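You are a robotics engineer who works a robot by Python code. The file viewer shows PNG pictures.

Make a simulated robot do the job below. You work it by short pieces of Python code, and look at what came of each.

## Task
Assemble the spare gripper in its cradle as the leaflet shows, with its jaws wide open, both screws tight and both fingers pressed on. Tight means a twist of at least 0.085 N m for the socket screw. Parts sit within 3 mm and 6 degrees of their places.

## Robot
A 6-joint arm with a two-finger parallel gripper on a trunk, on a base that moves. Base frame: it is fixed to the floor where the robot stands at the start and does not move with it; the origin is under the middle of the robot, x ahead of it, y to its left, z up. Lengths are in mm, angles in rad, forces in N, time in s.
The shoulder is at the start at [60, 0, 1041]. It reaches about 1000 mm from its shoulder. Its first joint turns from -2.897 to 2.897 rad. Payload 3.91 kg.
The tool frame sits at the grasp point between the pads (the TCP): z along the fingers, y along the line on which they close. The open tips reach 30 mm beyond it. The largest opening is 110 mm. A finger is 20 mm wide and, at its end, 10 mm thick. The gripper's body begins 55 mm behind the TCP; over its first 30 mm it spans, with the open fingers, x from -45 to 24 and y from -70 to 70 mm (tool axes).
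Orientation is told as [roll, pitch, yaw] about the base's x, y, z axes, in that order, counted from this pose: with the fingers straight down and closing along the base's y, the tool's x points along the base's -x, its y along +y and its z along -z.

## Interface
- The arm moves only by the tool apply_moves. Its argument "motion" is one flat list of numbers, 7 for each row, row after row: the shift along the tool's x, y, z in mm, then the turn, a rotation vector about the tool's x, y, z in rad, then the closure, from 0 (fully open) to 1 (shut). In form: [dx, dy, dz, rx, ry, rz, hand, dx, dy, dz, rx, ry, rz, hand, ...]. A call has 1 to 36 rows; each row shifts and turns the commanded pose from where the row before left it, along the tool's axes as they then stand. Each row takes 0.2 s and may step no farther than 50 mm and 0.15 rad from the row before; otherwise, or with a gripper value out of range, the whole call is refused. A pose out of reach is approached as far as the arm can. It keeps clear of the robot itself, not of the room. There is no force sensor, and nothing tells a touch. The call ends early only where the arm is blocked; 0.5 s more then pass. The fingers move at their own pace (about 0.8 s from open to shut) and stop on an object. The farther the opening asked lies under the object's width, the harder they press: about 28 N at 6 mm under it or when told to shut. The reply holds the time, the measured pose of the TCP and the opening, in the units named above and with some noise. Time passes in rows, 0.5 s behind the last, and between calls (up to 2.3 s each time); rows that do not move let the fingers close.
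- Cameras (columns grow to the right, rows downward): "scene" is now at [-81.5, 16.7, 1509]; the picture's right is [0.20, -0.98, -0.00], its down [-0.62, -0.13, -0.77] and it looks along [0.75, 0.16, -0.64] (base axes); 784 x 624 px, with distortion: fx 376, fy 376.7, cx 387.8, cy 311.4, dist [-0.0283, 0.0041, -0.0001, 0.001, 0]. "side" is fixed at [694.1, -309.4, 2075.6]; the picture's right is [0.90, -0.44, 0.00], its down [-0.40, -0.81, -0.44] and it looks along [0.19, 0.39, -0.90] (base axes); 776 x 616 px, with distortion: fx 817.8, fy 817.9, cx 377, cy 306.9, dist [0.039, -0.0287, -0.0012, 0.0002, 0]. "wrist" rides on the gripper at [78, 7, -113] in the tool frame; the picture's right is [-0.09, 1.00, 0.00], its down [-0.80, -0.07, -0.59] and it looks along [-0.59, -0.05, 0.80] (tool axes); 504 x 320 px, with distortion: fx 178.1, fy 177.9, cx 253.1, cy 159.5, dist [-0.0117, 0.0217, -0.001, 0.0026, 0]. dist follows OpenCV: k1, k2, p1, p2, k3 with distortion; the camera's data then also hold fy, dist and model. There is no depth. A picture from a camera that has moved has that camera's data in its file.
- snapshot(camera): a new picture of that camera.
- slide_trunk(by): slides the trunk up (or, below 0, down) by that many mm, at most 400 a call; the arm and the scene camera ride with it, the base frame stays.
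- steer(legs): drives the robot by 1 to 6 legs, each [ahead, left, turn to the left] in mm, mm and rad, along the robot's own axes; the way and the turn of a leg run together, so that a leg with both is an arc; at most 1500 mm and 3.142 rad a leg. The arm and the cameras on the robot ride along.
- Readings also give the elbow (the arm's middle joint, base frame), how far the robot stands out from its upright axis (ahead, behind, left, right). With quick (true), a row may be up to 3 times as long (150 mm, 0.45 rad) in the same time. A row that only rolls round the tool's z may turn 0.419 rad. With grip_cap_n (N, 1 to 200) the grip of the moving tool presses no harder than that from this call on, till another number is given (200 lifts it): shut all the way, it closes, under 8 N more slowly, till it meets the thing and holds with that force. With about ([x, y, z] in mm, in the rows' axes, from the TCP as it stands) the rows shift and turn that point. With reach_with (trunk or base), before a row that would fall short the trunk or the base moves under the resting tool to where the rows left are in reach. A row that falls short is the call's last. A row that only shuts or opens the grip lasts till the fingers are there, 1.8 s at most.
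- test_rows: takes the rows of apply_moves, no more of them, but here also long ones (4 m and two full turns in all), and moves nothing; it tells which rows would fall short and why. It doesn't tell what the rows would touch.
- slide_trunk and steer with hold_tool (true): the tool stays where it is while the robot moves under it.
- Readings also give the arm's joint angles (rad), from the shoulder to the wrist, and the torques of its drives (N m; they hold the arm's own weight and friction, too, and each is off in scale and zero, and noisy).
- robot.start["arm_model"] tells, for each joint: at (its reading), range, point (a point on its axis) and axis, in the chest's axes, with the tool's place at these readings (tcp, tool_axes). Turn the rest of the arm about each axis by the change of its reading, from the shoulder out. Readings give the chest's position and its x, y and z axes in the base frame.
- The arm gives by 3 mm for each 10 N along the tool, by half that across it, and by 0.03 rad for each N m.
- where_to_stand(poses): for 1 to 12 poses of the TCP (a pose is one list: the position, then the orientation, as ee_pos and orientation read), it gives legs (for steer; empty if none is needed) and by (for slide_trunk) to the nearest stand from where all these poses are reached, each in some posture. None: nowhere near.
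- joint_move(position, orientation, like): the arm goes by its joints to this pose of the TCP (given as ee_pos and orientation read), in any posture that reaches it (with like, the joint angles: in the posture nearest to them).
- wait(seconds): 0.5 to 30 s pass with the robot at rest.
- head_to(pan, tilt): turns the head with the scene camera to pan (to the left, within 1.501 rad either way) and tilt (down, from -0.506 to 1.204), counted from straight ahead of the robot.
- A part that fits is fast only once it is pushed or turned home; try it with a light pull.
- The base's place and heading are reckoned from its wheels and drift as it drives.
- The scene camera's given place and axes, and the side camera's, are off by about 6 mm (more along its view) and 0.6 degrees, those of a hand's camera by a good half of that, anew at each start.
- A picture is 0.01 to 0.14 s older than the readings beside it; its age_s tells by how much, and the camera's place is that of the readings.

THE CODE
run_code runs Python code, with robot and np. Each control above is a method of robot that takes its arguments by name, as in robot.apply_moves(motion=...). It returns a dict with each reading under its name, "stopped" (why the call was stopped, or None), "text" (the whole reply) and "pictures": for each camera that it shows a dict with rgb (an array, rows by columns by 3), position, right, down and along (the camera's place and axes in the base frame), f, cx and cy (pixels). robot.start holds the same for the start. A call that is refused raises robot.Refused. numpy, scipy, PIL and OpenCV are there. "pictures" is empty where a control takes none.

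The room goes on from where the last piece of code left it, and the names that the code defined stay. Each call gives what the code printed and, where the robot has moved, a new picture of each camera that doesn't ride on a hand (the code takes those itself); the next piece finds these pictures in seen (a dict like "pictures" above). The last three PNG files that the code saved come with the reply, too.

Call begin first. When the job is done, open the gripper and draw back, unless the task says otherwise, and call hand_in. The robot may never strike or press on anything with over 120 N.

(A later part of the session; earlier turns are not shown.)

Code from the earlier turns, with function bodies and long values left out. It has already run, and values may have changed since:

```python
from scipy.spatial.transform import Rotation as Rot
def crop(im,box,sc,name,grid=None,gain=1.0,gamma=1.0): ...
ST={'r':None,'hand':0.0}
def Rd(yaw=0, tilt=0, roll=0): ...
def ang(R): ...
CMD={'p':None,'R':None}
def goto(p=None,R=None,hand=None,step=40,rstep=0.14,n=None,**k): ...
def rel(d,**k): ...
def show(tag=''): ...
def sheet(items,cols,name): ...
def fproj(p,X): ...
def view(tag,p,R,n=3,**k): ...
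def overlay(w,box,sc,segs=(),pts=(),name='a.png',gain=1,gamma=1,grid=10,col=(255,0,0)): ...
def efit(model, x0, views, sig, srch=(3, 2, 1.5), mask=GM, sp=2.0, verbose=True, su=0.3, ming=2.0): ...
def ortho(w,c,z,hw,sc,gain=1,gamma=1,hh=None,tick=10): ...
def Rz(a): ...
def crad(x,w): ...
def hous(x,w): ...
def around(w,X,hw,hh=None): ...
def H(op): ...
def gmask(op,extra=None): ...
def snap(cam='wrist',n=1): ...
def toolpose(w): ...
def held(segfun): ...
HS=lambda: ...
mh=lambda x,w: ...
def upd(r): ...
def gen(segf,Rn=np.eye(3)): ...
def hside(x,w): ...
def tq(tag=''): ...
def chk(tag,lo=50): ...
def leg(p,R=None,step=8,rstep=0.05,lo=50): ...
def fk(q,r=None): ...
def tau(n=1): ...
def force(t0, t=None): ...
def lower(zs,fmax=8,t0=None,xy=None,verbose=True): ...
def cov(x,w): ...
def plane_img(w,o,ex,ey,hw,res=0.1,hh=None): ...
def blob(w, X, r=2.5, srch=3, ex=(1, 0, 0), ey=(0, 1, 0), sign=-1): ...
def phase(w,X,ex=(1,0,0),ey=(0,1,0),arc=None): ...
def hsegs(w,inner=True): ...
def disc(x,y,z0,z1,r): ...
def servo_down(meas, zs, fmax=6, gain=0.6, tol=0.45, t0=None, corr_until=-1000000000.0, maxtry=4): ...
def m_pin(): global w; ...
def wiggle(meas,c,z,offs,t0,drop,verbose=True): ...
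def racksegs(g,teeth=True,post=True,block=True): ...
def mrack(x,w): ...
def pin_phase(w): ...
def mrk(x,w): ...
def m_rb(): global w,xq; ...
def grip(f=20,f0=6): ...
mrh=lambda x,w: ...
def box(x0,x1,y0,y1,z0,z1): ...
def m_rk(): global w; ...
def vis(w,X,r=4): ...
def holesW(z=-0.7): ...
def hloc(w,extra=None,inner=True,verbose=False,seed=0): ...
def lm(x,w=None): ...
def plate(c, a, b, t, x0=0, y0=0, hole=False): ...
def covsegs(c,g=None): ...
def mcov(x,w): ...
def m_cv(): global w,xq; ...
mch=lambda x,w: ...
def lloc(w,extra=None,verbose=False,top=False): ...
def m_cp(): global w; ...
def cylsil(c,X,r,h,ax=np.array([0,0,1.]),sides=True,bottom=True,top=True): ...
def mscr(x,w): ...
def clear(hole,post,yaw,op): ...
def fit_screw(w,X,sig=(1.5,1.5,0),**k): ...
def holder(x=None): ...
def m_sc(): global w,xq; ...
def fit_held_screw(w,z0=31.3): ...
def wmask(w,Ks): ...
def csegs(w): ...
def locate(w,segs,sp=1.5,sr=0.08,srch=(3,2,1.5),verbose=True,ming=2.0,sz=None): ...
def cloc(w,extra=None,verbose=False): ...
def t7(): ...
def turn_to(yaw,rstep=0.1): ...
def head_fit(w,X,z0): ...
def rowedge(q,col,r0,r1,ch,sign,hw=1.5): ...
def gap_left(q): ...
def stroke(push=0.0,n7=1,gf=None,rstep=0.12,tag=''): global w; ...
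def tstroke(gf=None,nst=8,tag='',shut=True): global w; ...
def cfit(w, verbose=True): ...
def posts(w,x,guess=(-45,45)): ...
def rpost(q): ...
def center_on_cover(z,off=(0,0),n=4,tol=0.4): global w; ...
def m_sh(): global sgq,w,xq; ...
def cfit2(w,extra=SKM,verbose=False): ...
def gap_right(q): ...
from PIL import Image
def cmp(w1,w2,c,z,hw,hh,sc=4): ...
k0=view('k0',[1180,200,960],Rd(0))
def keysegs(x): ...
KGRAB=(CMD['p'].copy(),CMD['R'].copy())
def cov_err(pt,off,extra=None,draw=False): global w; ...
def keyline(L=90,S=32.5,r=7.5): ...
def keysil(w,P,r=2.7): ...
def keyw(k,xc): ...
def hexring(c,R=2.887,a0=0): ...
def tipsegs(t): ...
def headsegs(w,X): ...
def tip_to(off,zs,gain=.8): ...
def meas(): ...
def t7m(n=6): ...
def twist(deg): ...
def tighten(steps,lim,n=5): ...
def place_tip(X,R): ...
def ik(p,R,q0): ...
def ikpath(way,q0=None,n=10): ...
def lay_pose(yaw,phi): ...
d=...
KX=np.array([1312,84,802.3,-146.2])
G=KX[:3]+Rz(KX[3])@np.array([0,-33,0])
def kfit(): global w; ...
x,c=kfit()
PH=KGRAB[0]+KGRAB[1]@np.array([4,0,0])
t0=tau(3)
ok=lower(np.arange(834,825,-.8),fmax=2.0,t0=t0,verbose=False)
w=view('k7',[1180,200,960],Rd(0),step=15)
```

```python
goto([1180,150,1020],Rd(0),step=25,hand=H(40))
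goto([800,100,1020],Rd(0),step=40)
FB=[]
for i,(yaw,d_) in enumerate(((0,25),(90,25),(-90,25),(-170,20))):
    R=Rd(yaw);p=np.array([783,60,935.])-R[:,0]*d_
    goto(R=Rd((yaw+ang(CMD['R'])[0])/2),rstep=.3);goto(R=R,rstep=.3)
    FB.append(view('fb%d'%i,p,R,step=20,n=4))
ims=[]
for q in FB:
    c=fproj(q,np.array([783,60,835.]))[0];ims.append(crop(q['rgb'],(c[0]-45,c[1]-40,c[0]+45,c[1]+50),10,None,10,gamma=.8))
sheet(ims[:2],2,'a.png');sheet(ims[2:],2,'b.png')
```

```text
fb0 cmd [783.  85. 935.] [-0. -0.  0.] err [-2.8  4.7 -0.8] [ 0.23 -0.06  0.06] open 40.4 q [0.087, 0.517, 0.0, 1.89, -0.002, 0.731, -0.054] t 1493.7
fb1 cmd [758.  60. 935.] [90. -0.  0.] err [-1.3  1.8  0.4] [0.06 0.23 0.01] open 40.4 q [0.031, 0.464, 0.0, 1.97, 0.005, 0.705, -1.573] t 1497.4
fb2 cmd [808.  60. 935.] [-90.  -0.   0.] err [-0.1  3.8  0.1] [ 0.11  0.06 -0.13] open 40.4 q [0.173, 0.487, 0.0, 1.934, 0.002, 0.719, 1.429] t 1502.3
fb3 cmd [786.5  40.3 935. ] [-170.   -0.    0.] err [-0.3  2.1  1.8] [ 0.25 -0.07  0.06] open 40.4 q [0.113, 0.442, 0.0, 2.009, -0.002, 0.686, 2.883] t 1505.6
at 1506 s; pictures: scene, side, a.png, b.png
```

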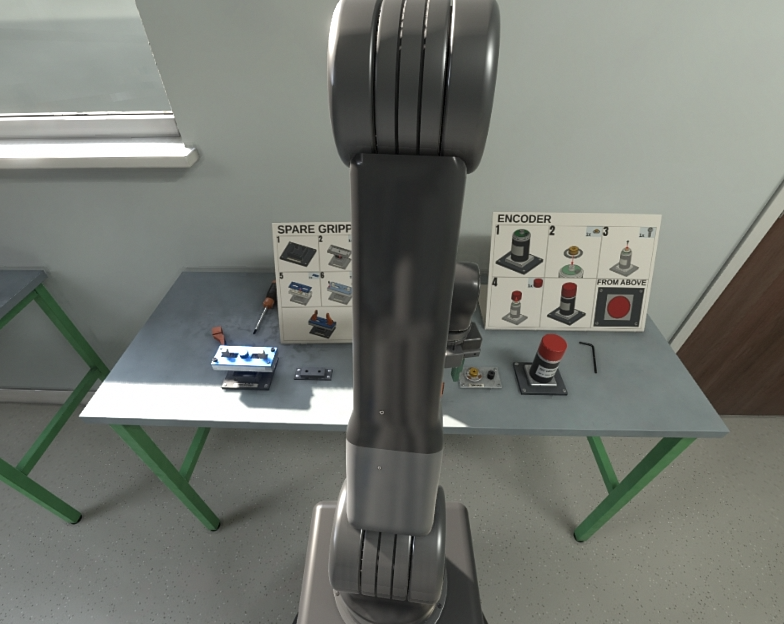

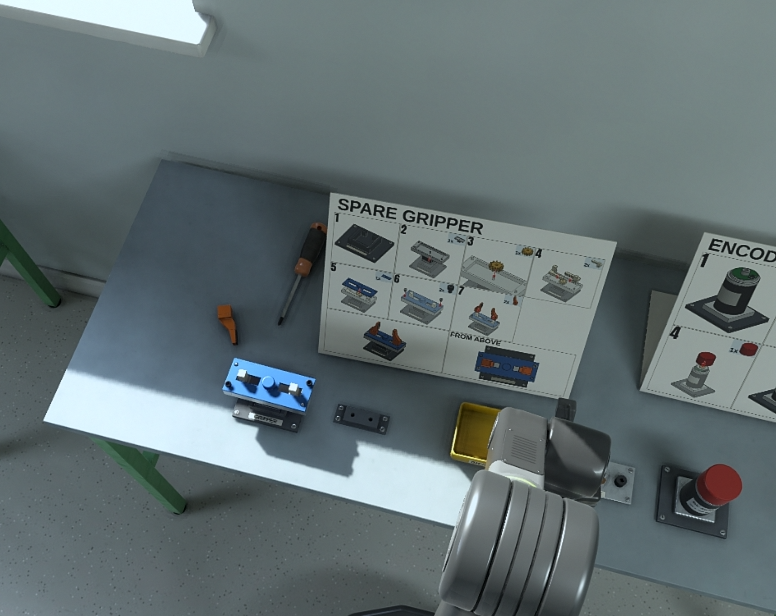

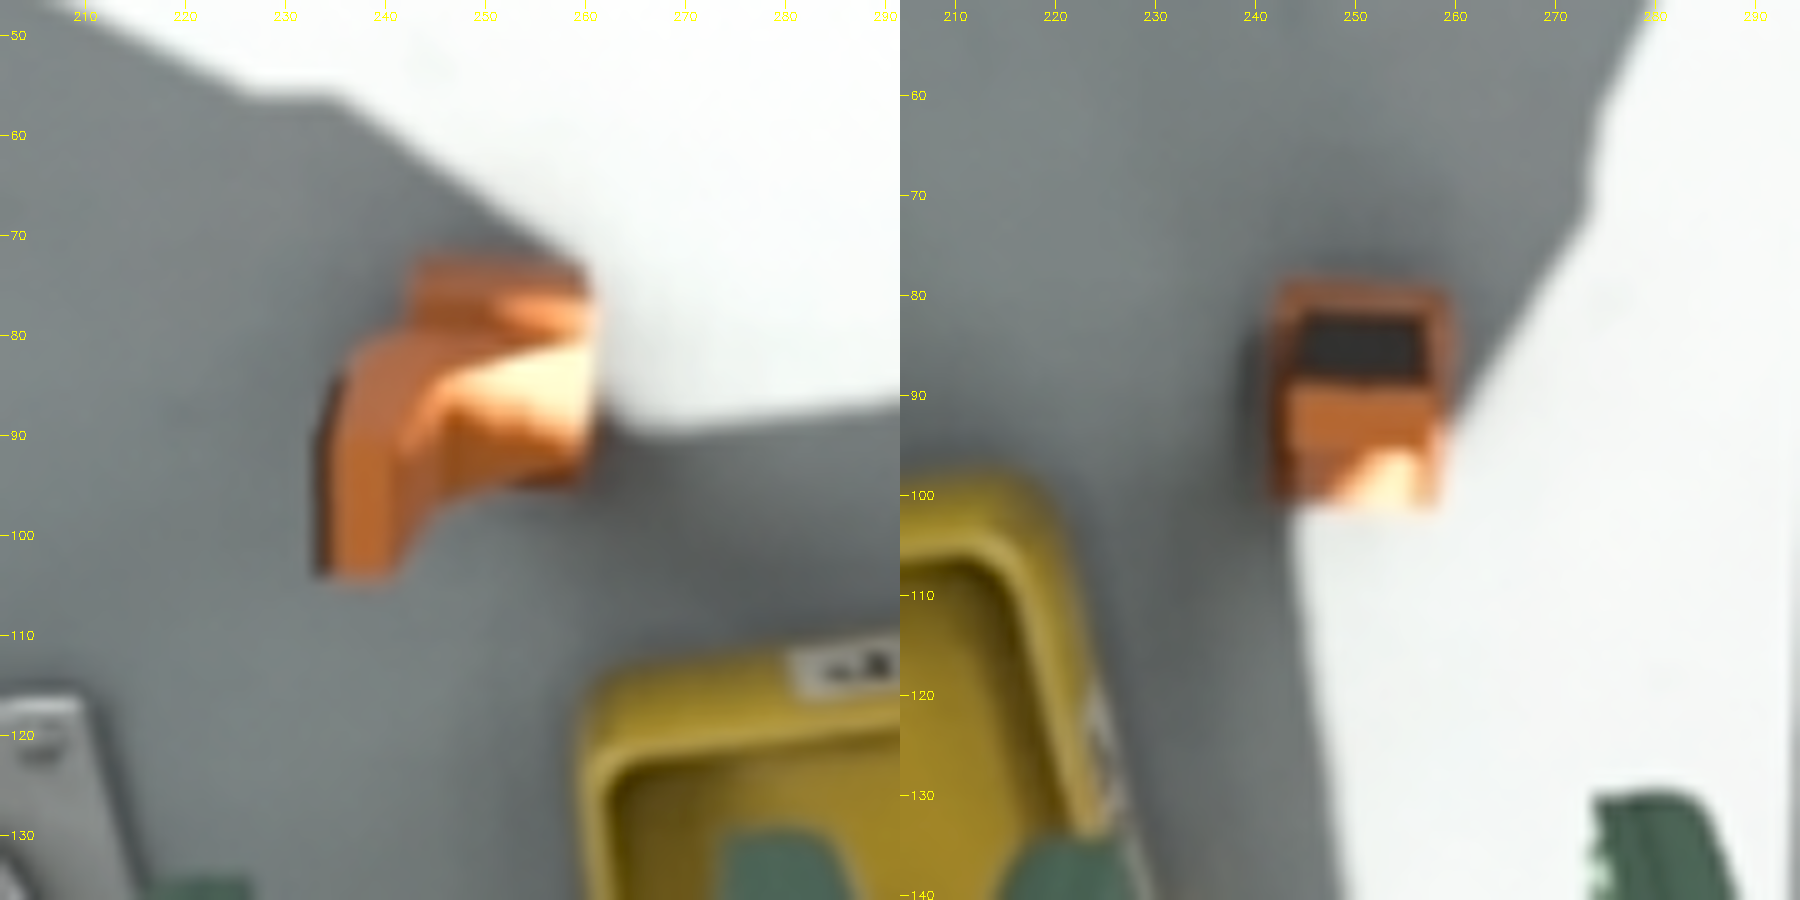

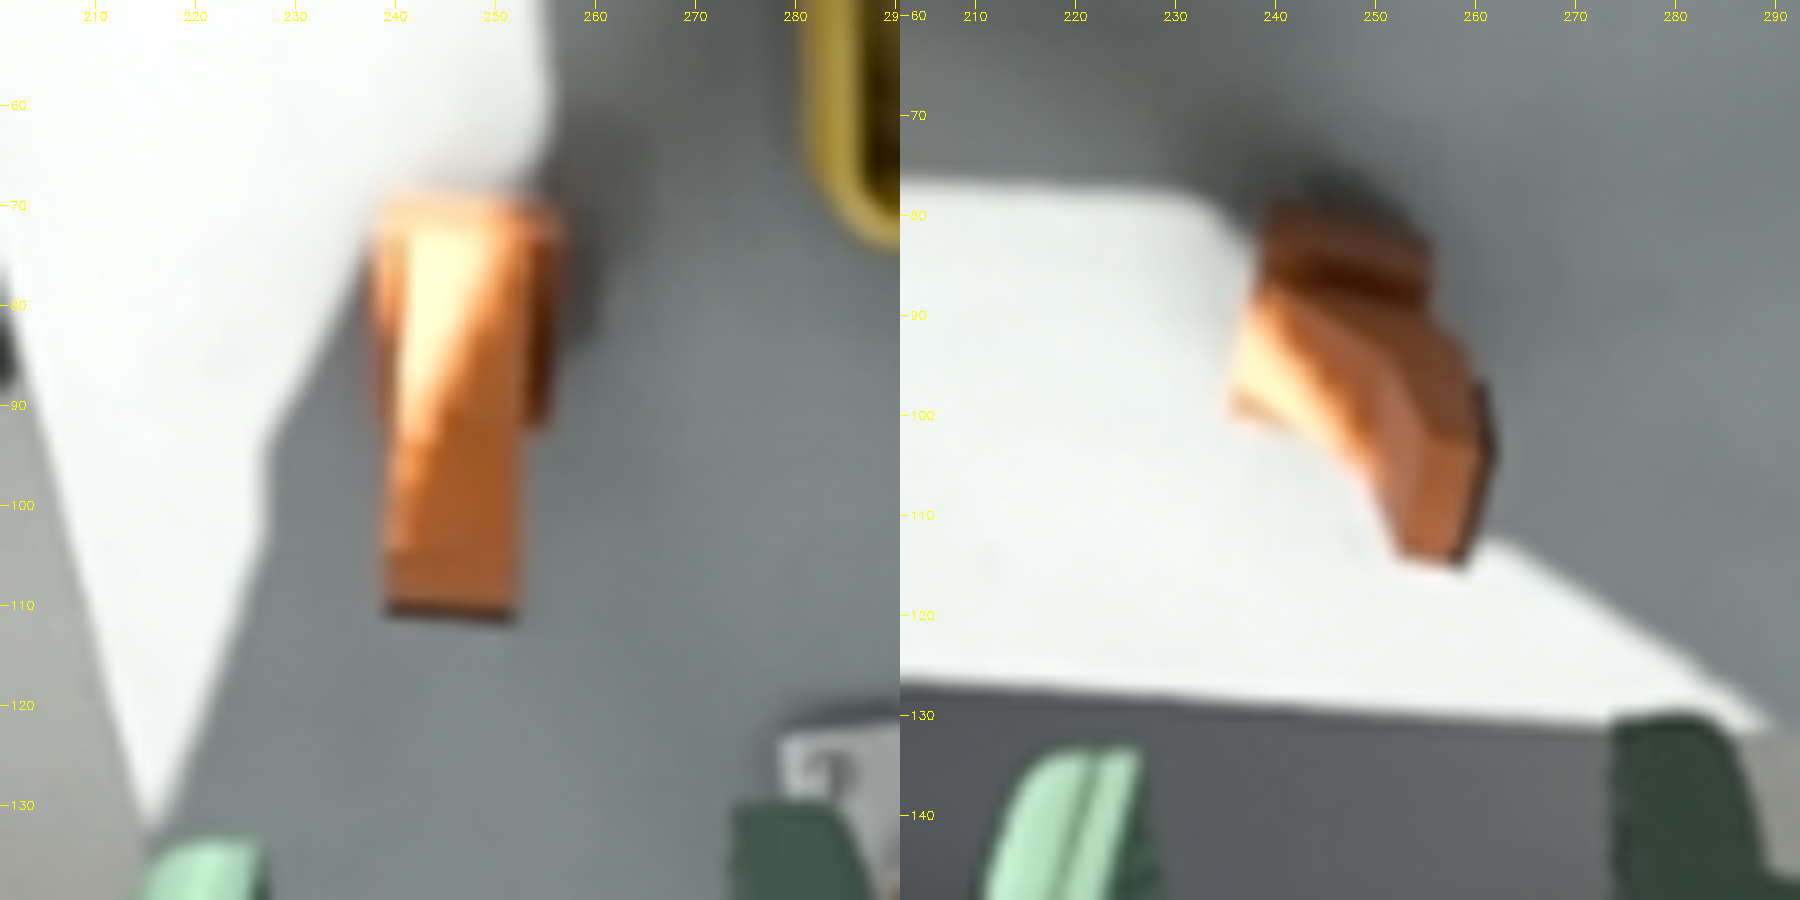

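```python
goto([786,40,960],step=15);turn_to(-80,.3);turn_to(0,.3)
goto([330,150,980],Rd(0),step=35)
FA=[]
for i,(yaw,p) in enumerate(((0,(240,290,900)),(25,(225,245,890)),(110,(190,205,885)))):
    goto([p[0],p[1],950],Rd(yaw),step=25)
    FA.append(view('fa%d'%i,p,Rd(yaw),step=15,n=5))
    goto([p[0],p[1],950],step=25)
sheet([ortho(q,(238,220),817,36,9,hh=50,gamma=.8) for q in FA],3,'a.png')
sheet([crop(q['rgb'],(fproj(q,[238,220,810])[0][0]-50,fproj(q,[238,220,810])[0][1]-60,fproj(q,[238,220,810])[0][0]+50,fproj(q,[238,220,810])[0][1]+60),6.5,None,10) for q in FA],3,'b.png')
```

```text
fa0 cmd [240. 290. 900.] [-0. -0. -0.] err [-0.2  4.1 -2. ] [ 0.06 -0.   -0.06] open 40.4 q [-0.726, 1.22, 0.0, 0.581, -0.002, 1.339, 0.757] t 1517.7
fa1 cmd [225. 245. 890.] [25. -0.  0.] err [-1.6  5.9  0.7] [-0.06 -0.15 -0.02] open 40.4 q [-0.784, 1.171, 0.0, 0.709, -0.003, 1.262, 0.38] t 1521.7
fa2 cmd [190. 205. 885.] [110.  -0.   0.] err [-0.4  4.3  0.9] [ 0.17 -0.3   0.07] open 40.4 q [-0.859, 1.162, 0.0, 0.745, -0.005, 1.236, -1.026] t 1527.0
at 1528 s; pictures: scene, side, a.png, b.png
```

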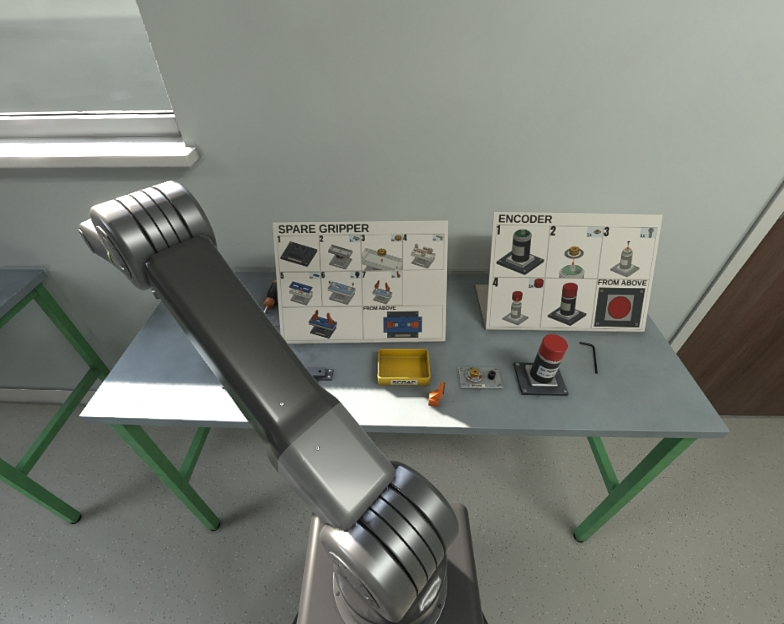

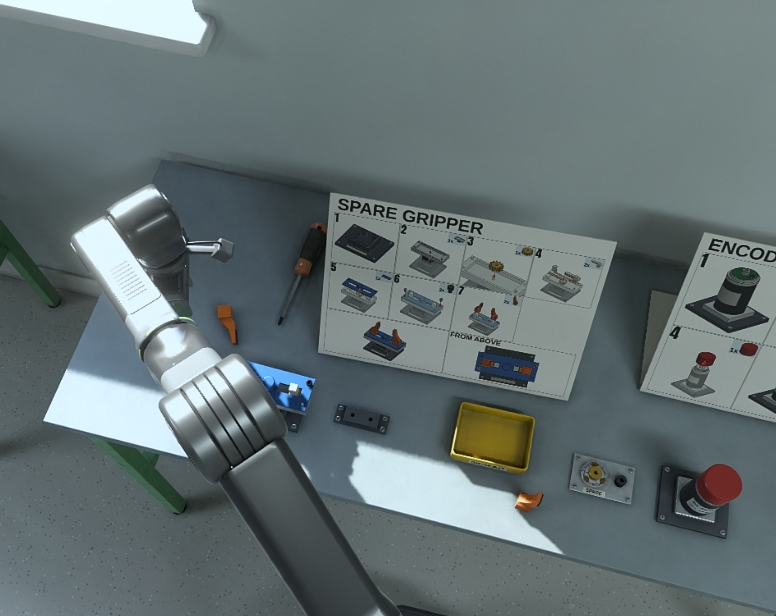

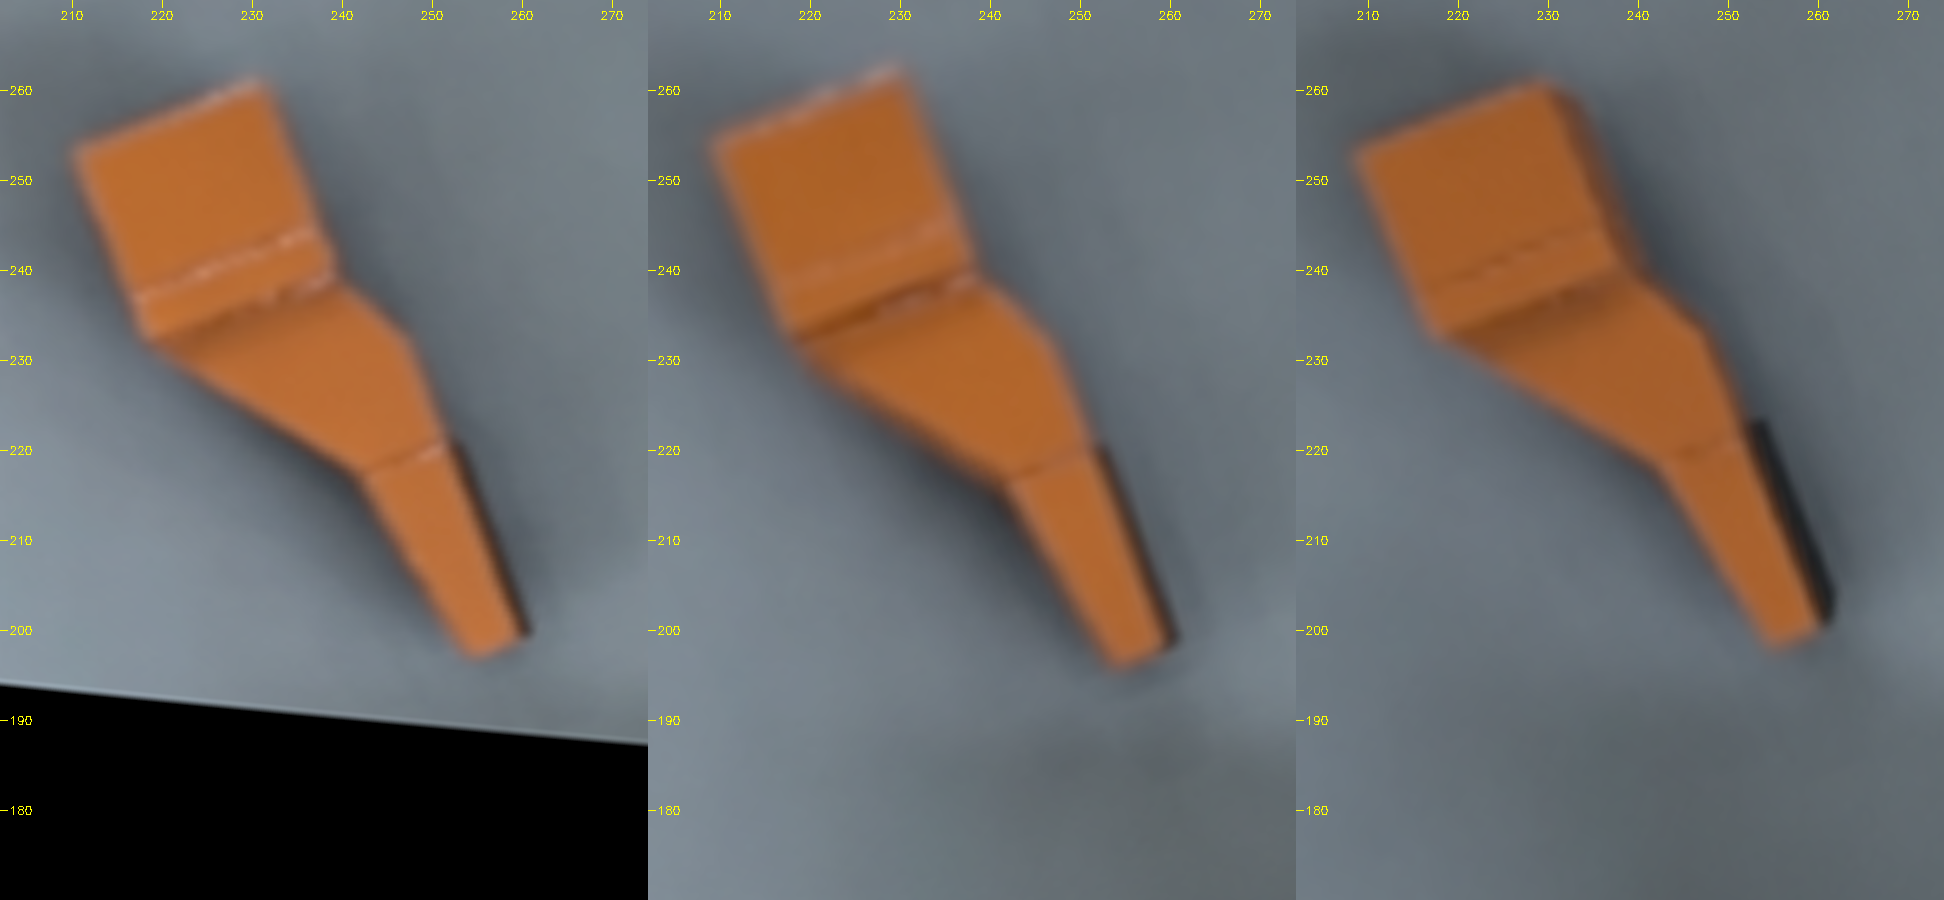

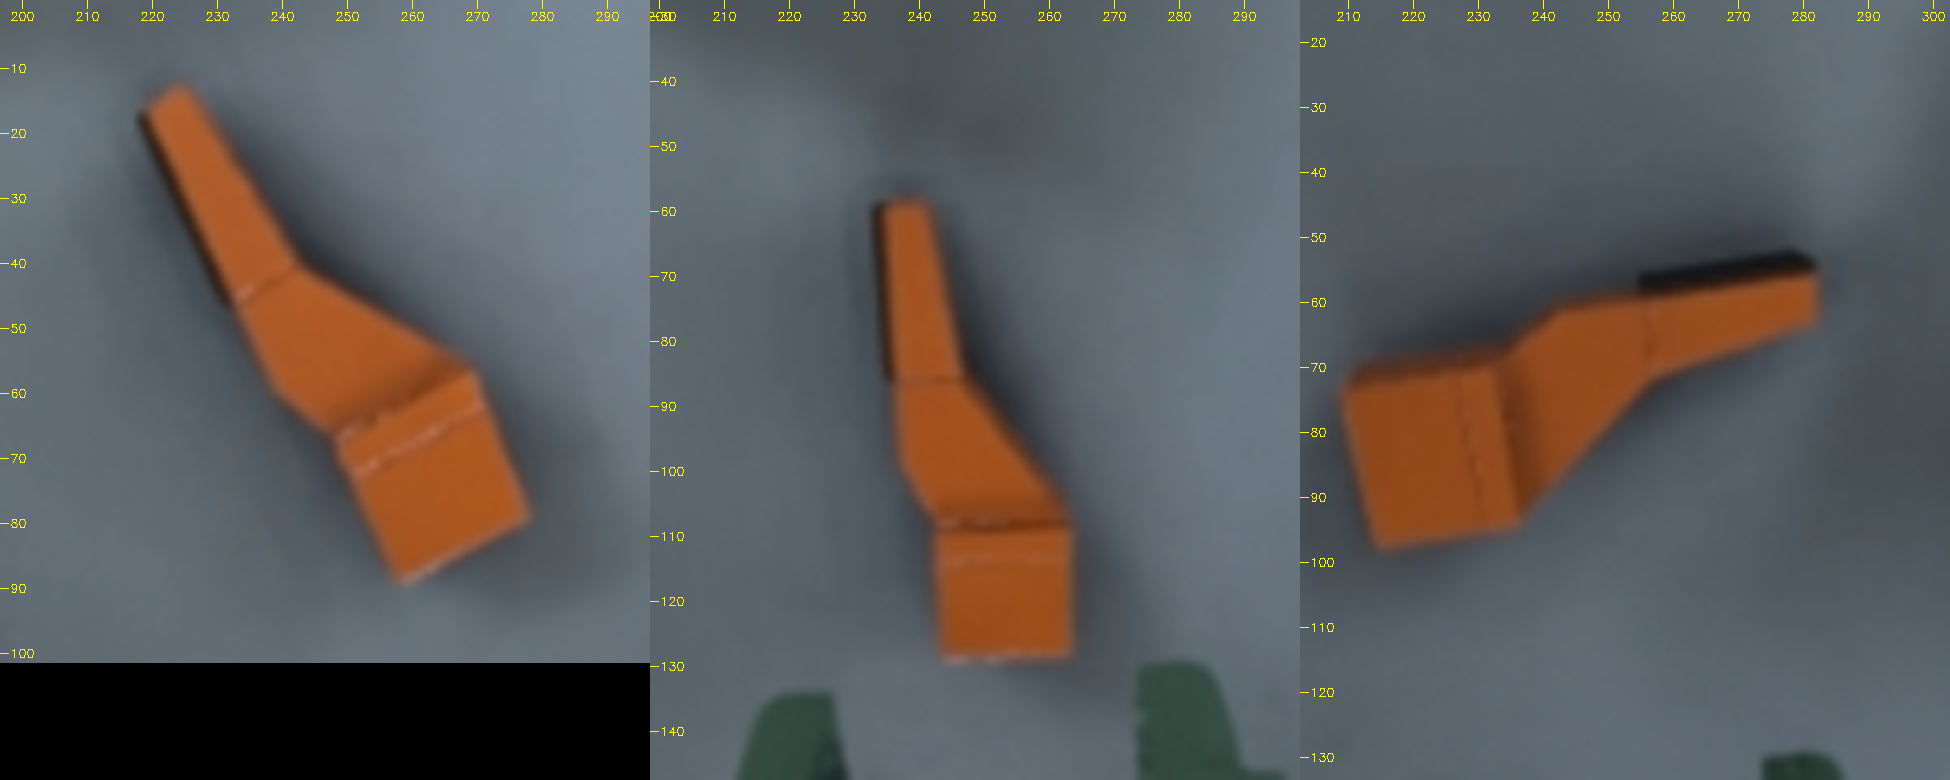

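```python
FP=dict(b=11.,hb=22.5,wy=7.,xk=16.2,zk=33.,zs=45.2,xs=5.6,zt=68.3,xt=9.5,xp=17.6)
def fparts(P=FP):
    b,hb,wy=P['b'],P['hb'],P['wy']
    ext=lambda pts,y:np.array([[x,s*y,z] for x,z in pts for s in(-1,1)],float)
    return [box(-b,b,-b,b,0,hb),ext([(-b,hb),(b,hb),(P['xk'],P['zk']),(P['xk'],P['zs']),(P['xs'],P['zs'])],wy),
            ext([(P['xs'],P['zs']),(P['xp'],P['zs']),(P['xp'],P['zt']),(P['xt'],P['zt'])],wy)]
from scipy.spatial import ConvexHull
def poly_struct(K):
    h=ConvexHull(K);pl=[]
    for e in h.equations:
        if not any(np.allclose(e,q,atol=1e-5) for q in pl): pl.append(e)
    pl=np.array(pl);on=np.abs(K@pl[:,:3].T+pl[:,3])<1e-4;E=[]
    for i in range(len(K)):
        for j in range(i):
            f=np.where(on[i]&on[j])[0]
            if len(f)==2: E.append((i,j,f[0],f[1]))
    return pl,E
FST=[poly_struct(K) for K in fparts()]
def fvis(cam,R,t,sil=True,seglen=4.5):
    # which bits of the finger's edges are seen from cam (list of (part,i,j,s0,s1))
    c=(np.array(cam)-t)@R;Ks=fparts();out=[]
    for k,(K,(pl,E)) in enumerate(zip(Ks,FST)):
        fr=pl[:,:3]@c+pl[:,3]>0
        for i,j,f0,f1 in E:
            if not(fr[f0]!=fr[f1] or (not sil and fr[f0])): continue
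            n=max(1,int(round(np.linalg.norm(K[i]-K[j])/seglen)))
            for m in range(n):
                X=K[i]+(K[j]-K[i])*(m+.5)/n;hid=False
                for k2,(pl2,_) in enumerate(FST):
                    if k2==k: continue
                    d=c-X;d/=np.linalg.norm(d);s=np.arange(-80 if sil else .8,80,.8)[:,None]
                    if (((X+s*d)@pl2[:,:3].T+pl2[:,3]).max(1)<(.4 if sil else -.2)).any(): hid=True;break
                if not hid: out.append((k,i,j,(m+.12)/n,(m+.88)/n))
    return out
def fsegs(vis,R,t,P=FP):
    Ks=fparts(P);return [np.array([Ks[k][i]+(Ks[k][j]-Ks[k][i])*s for s in(a,b)])@R.T+t for k,i,j,a,b in vis]
def Rlie(th):
    # finger on its side; th = heading of its length, from -v toward +u; the pad side is then toward +u
    z=np.array([np.sin(np.radians(th)),-np.cos(np.radians(th)),0]);x=np.array([-z[1],z[0],0]);return np.array([x,np.cross(z,x),z]).T
def fitF(views,x0,Rf,sig,free=(),srch=(3,2,1.3)):
    for q in views: q['vis']=fvis(q['position'],Rf(x0[3]),np.array(x0[:3],float))
    def m(x,q): return fsegs(q['vis'],Rf(x[3]),x[:3],dict(FP,**{k:x[4+i] for i,k in enumerate(free)}))
    x=efit(m,list(x0)+[FP[k] for k in free],views,list(sig)+[.7]*len(free),srch=srch);return x,m
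xs=[]
for q in FA: xs.append(fitF([q],[220.3,257.3,810.5,21],Rlie,[2,2,.3,2],free=('b','hb','xk','xs','zs','zt','xt','xp'))[0])
xb=[]
for q in FB: xb.append(fitF([q],[776,60,799.5,8],Rz,[4,4,.3,3],srch=(5,3,2,1.3))[0])
ims=[]
for q,x in zip(FB,xb):
    c=fproj(q,np.array([783,60,835.]))[0];ims.append(overlay(q,(c[0]-30,c[1]-30,c[0]+30,c[1]+40),8,fsegs(fvis(q['position'],Rz(x[3]),x[:3],False),Rz(x[3]),x[:3]),name=None,gamma=.8,col=(0,0,255)))
sheet(ims,4,'a.png')
for yaw,s in((0,1),(180,-1)):
    way=[(CMD['p'],CMD['R']),([165,170,950],Rd(yaw)),([165,170,880],Rd(yaw,45*s)),([165,170,835],Rd(yaw,45*s)),([165,150,880],Rd(yaw,45*s)),([165,130,880],Rd(yaw,-45*s)),([165,130,835],Rd(yaw,-45*s))]
    print(yaw,ikpath(way)[[10,20,30,45,50,60]].round(2))
```

```text
fit [220.64 256.66 810.39  21.19  11.02  21.57  15.9    6.37  44.24  67.88  10.43  15.79] sd [0.18 0.23 0.3  0.44 0.12 0.47 0.28 0.38 0.55 0.3  0.43 0.35] n 84 med 0.14
fit [219.98 256.59 810.43  21.76  11.04  22.33  15.75   6.15  44.86  67.73   9.9   17.3 ] sd [0.21 0.28 0.3  0.45 0.13 0.6  0.29 0.41 0.65 0.36 0.48 0.35] n 81 med 0.09
fit [219.9  256.91 810.4   22.07  10.85  22.04  14.64   6.32  44.66  67.45  10.01  17.71] sd [0.19 0.17 0.3  0.42 0.11 0.48 0.28 0.38 0.53 0.3  0.46 0.35] n 94 med 0.16
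fit [778.63  61.24 799.48  -5.81] sd [0.16 0.22 0.3  0.9 ] n 82 med 0.41
fit [774.58  61.28 799.5   -5.7 ] sd [0.27 0.19 0.3  0.84] n 45 med 0.32
fit [778.51  60.96 799.53  -6.98] sd [0.21 0.17 0.29 0.74] n 85 med 0.21
fit [779.85  59.96 799.45   2.34] sd [0.17 0.35 0.3  1.25] n 65 med 0.42
0 [[-0.92  1.07  0.    0.75  0.    1.32  0.96]
 [-1.05  1.09  0.    1.32 -1.22  0.72  2.04]
 [-1.04  1.17  0.    1.31 -1.31  0.7   2.14]
 [-0.96  1.11  0.    0.89  0.    1.15  0.99]
 [-0.79  1.41  0.    0.28  0.6   1.96  0.91]
 [-0.8   1.48  0.    0.26  0.59  1.92  0.88]]
180 [[-0.92  1.07  0.    0.75  0.    1.32 -2.19]
 [-1.05  1.09  0.    1.32 -1.22  0.72 -1.1 ]
 [-1.04  1.17  0.    1.31 -1.31  0.7  -1.  ]
 [-0.96  1.11  0.    0.89  0.    1.15 -2.15]
 [-0.79  1.42  0.    0.28  0.6   1.97 -2.23]
 [-0.8   1.48  0.    0.26  0.59  1.92 -2.26]]
at 1528 s; pictures: a.png
```

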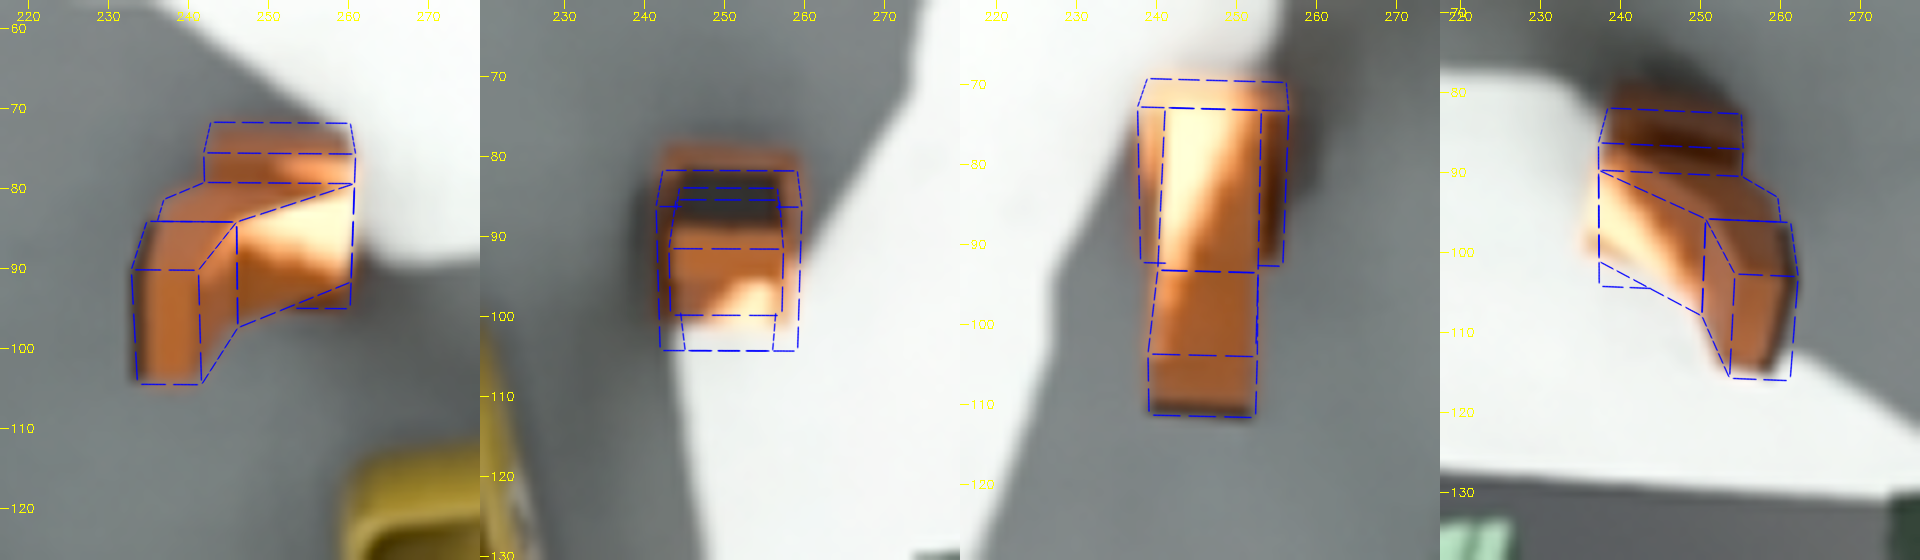

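```python
FP.update(hb=22.1,xk=15.8,xs=6.1,zs=44.8,zt=67.7,xt=10.,xp=17.4);FST=[poly_struct(K) for K in fparts()]
XA=np.array([220.2,256.7,810.5,21.7])
def liefit(x0,pt,draw=True):
    global w
    w=snap(n=3);x,m=fitF([w],x0,Rlie,[2.5,2.5,.3,2],srch=(4,2,1.3));p,R=toolpose(w);X=x[:3]+Rlie(x[3])@np.array(pt,float);c=(X-p)@R;print('point in tool',c.round(1))
    if draw: overlay(w,(190,50,320,190),7,m(x,w))
    return x,c
G=XA[:3]+Rlie(XA[3])@np.array([0,0,10])
goto([G[0],G[1]-4,950],Rd(21.7),step=20)
goto([G[0],G[1]-4,870],hand=H(38),step=15)
x,c=liefit(XA,[0,0,10])
goto(CMD['p']+CMD['R']@np.array([c[0],c[1]+.35,0])+[0,0,-15],step=5)
x,c=liefit(XA,[0,0,10])
```

```text
fit [219.47 257.3  810.42  21.61] sd [0.17 0.18 0.28 0.27] n 88 med 0.17
point in tool [ 0.6 -0.6 60.9]
fit [220.13 257.89 810.29  21.16] sd [0.16 0.19 0.28 0.23] n 82 med 0.17
point in tool [-0.6  0.  45.9]
at 1534 s; pictures: scene, side, a.png
```

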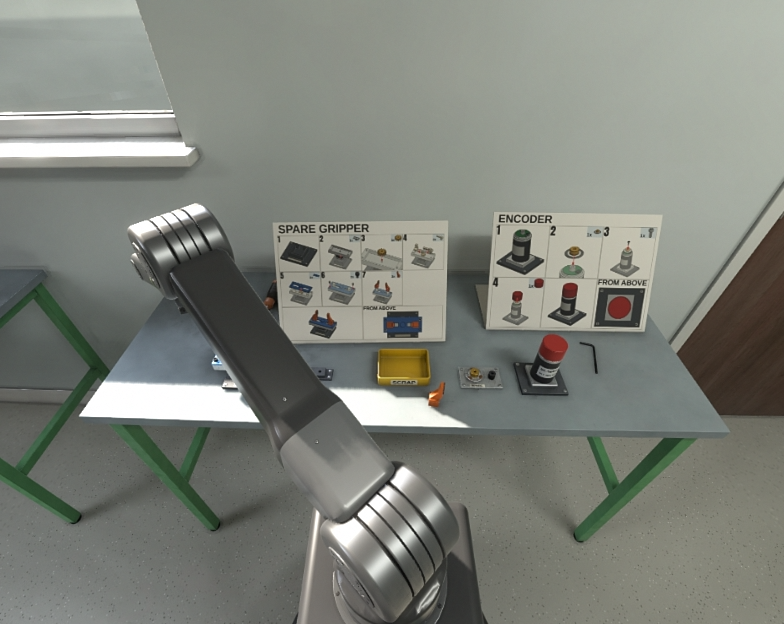

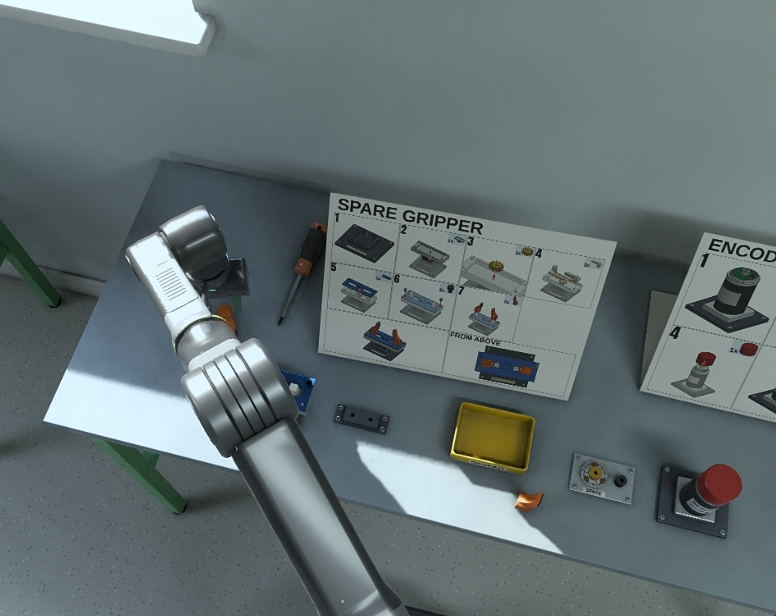

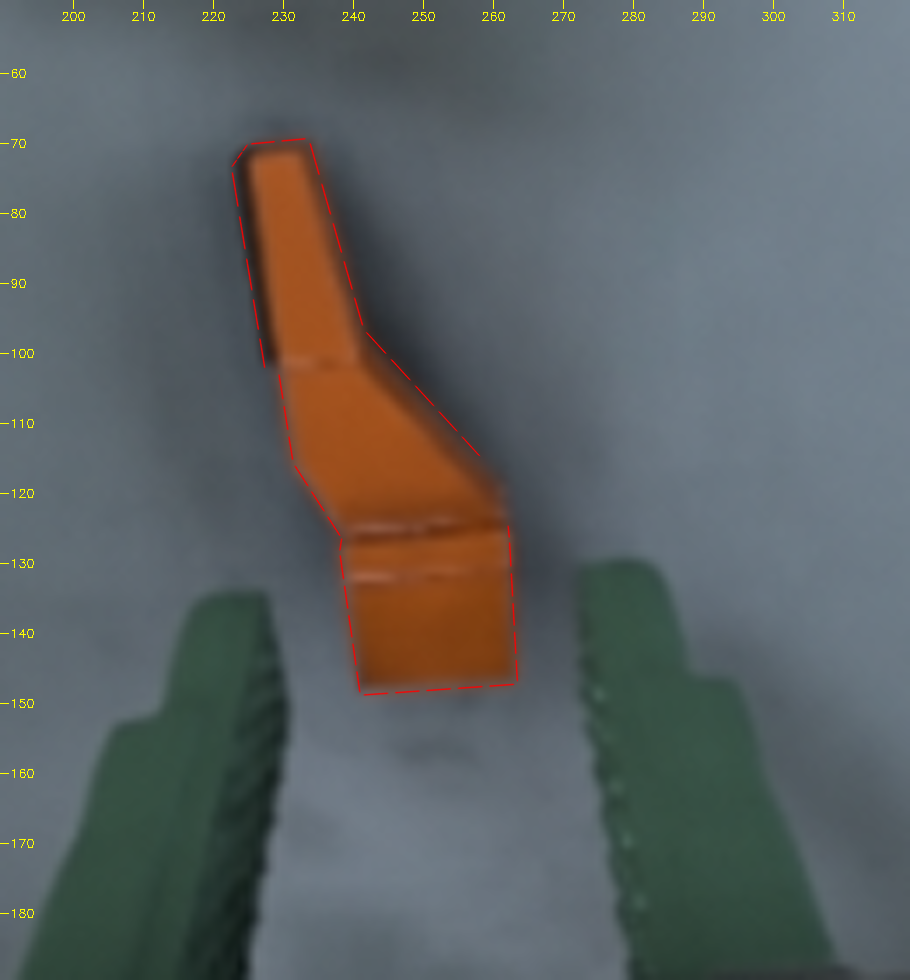

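```python
goto(CMD['p']*[1,1,0]+[0,0,833],step=5);t0=tau(2)
grip(200,6);print(force(t0).round(1))
goto(CMD['p']+[0,0,14],step=3)
leg([186,180,847],Rd(-25),step=6,rstep=.06,lo=18)
goto([186,180,838],step=3);t0=tau(3)
ok=lower(np.arange(837,829,-.8),fmax=2.0,t0=t0,verbose=False);print(ok,CMD['p'],force(t0).round(1))
goto(hand=H(38));goto(CMD['p']+[0,0,50],step=8)
XA=np.r_[np.array([186,184,810.5])-Rlie(-25)@np.array([0,0,10]),-25]
FA2=[]
for i,yaw in enumerate((-25,-115,65)):
    turn_to(yaw if abs(yaw-ang(CMD['R'])[0])<120 else -25,.3);turn_to(yaw,.3)
    c=XA[:3]+Rlie(-25)@np.array([0,0,30])
    FA2.append(view('fa2%d'%i,[c[0]-Rd(yaw)[0,0]*8,c[1]-Rd(yaw)[1,0]*8-3,875],Rd(yaw),step=10,n=4))
def Rl2(th,ph): return Rlie(th)@Rot.from_euler('x',ph,degrees=True).as_matrix()
print(Rlie(-25).round(2))
ims=[]
for q in FA2:
    x,m=fitF([q],XA,Rlie,[2.5,2.5,.3,2],srch=(4,2,1.3))
    y=efit(lambda y,q:fsegs(q['vis'],Rl2(y[3],y[4]),y[:3]),list(x)+[0],[q],[2,2,1.5,2,5],srch=(3,2,1.3))
    c=fproj(q,x[:3]+Rlie(-25)@np.array([0,0,32]))[0];ims.append(overlay(q,(c[0]-47,c[1]-47,c[0]+47,c[1]+47),7,fsegs(fvis(q['position'],Rl2(*y[3:]),y[:3],False),Rl2(*y[3:]),y[:3]),name=None,gamma=.8,col=(0,0,255)))
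sheet(ims,3,'a.png')
```

```text
grip 21.5 21.0
[-0.1 -0.2 -0. ]
[186. 180. 847.] open 21.0 tq [0.03, -32.68, 0.38, -7.92, -0.86, 0.14, -0.13] t 1544.4
False [186.  180.  831.4] [ 1.4 -0.1  2.3]
fa20 cmd [180.9 170.1 875. ] [-25.  -0.   0.] err [-0.8  4.4  1. ] [-0.17 -0.24 -0.21] open 38.2 q [-0.908, 1.136, 0.0, 0.831, 0.0, 1.178, 1.379] t 1554.0
fa21 cmd [184.8 159.5 875. ] [-115.   -0.    0.] err [-1.6  3.7  0.5] [ 0.08 -0.23 -0.22] open 38.2 q [-0.918, 1.114, 0.0, 0.881, -0.003, 1.145, 2.962] t 1557.3
fa22 cmd [170.3 166.3 875. ] [65. -0.  0.] err [-1.1  5.5 -0.6] [ 0.08  0.03 -0.14] open 38.2 q [-0.92, 1.15, 0.0, 0.806, -0.002, 1.185, -0.178] t 1561.8
[[ 0.91  0.   -0.42]
 [-0.42  0.   -0.91]
 [ 0.    1.    0.  ]]
fit [188.64 195.19 810.39 -25.07] sd [0.19 0.18 0.28 0.23] n 90 med 0.19
fit [188.91 195.5  810.13 -24.89   1.84] sd [0.23 0.29 0.81 0.32 2.06] n 90 med 0.2
fit [190.84 194.34 810.35 -26.73] sd [0.26 0.19 0.3  0.37] n 74 med 0.33
fit [191.67 194.8  809.3  -25.21   4.29] sd [0.43 0.21 1.04 0.37 0.85] n 81 med 0.15
fit [189.64 192.75 810.31 -23.14] sd [0.2  0.17 0.28 0.26] n 91 med 0.13
fit [189.53 192.78 810.08 -24.28   3.61] sd [0.29 0.19 0.75 0.45 1.14] n 91 med 0.14
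at 1562 s; pictures: scene, side, a.png
```

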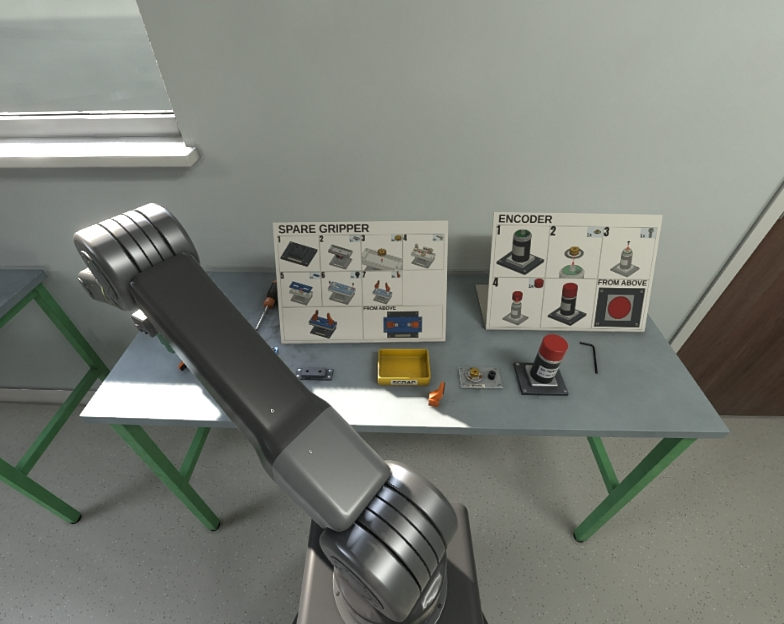

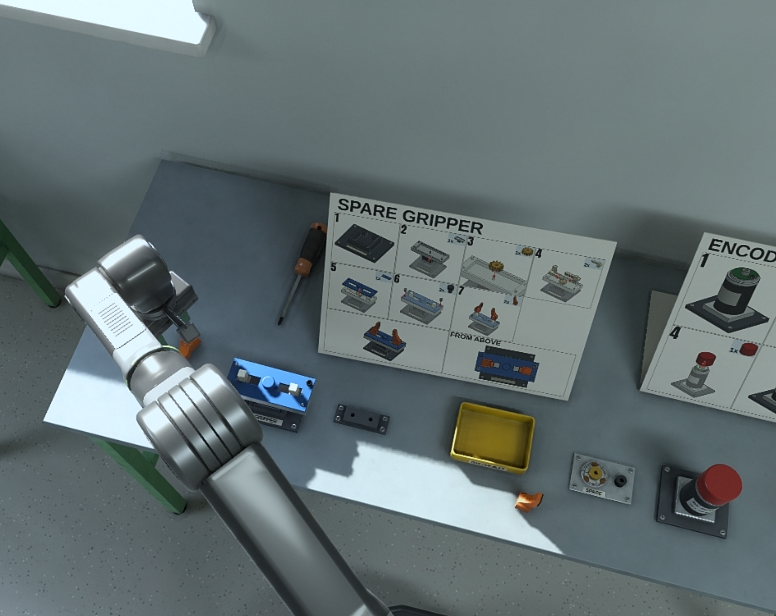

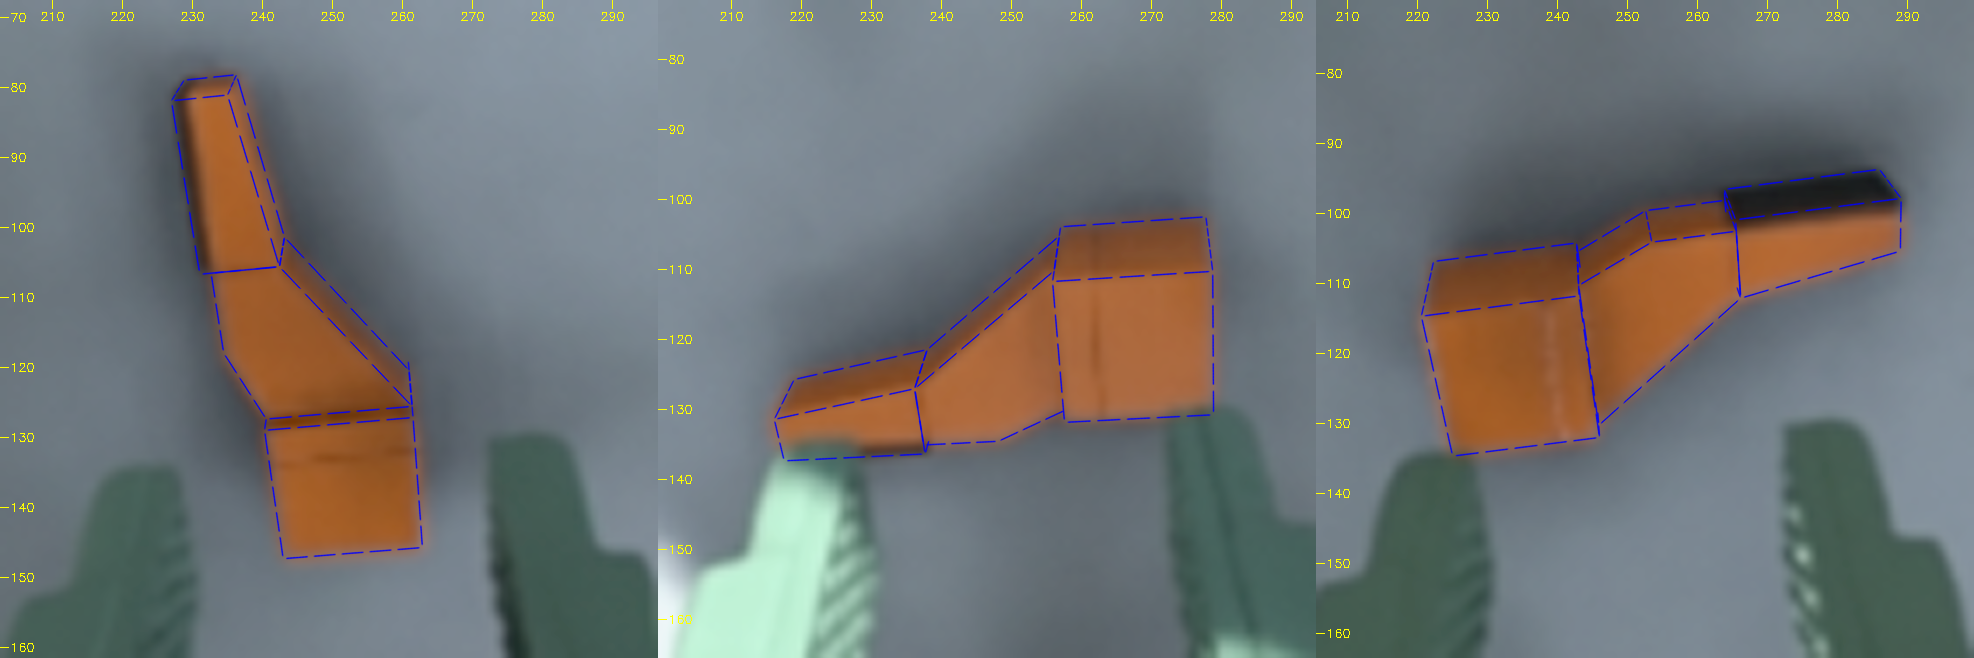

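```python
XA=np.array([189.8,194.2,812.4,-24.8]);Rl5=lambda th:Rl2(th,5)
RG=Rd(-24.8,50);print((Rl5(-24.8).T@RG).round(2))
TPT=np.array([0,17.9-11,8.8])
PG=XA[:3]+Rl5(XA[3])@TPT-RG@np.array([0,-.35,30])-[0,4,0]
goto([175,150,900],step=10);turn_to(-24.8,.3)
goto(PG-RG[:,2]*40+[0,0,20],RG,step=10,rstep=.08);show()
goto(PG-RG[:,2]*25,step=6);show()
def tiltfit():
    global w
    w=snap(n=3);x,m=fitF([w],XA,Rl5,[2,2,1.5,1],srch=(4,2,1.3));p,R=toolpose(w);X=x[:3]+Rl5(x[3])@TPT;c=(X-p)@R;print('point in tool',c.round(1))
    overlay(w,(190,80,320,200),8,fsegs(fvis(w['position'],Rl5(x[3]),x[:3],False),Rl5(x[3]),x[:3]),col=(0,0,255),gamma=.8)
    return x,c
x,c=tiltfit()
```

```text
[[-0.   -1.    0.  ]
 [-0.71  0.   -0.71]
 [ 0.71  0.   -0.71]]
 cmd [163.1 133.2 883.5] [-24.8  50.    0. ] err [-0.5  4.5  0.3] [-0.01 -0.2  -0.29] open 38.2 q [-1.161, 1.187, 0.0, 1.094, -0.976, 1.176, 2.18] t 1567.2
 cmd [167.9 143.6 853.9] [-24.8  50.    0. ] err [-0.8  3.3  0.6] [-0.15 -0.09 -0.13] open 38.2 q [-1.141, 1.234, 0.0, 1.089, -1.0, 1.14, 2.21] t 1568.7
fit [189.38 195.18 812.23 -24.5 ] sd [0.38 0.62 0.28 0.22] n 84 med 0.13
point in tool [-0.6 -0.4 57. ]
at 1569 s; pictures: scene, side, a.png
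```

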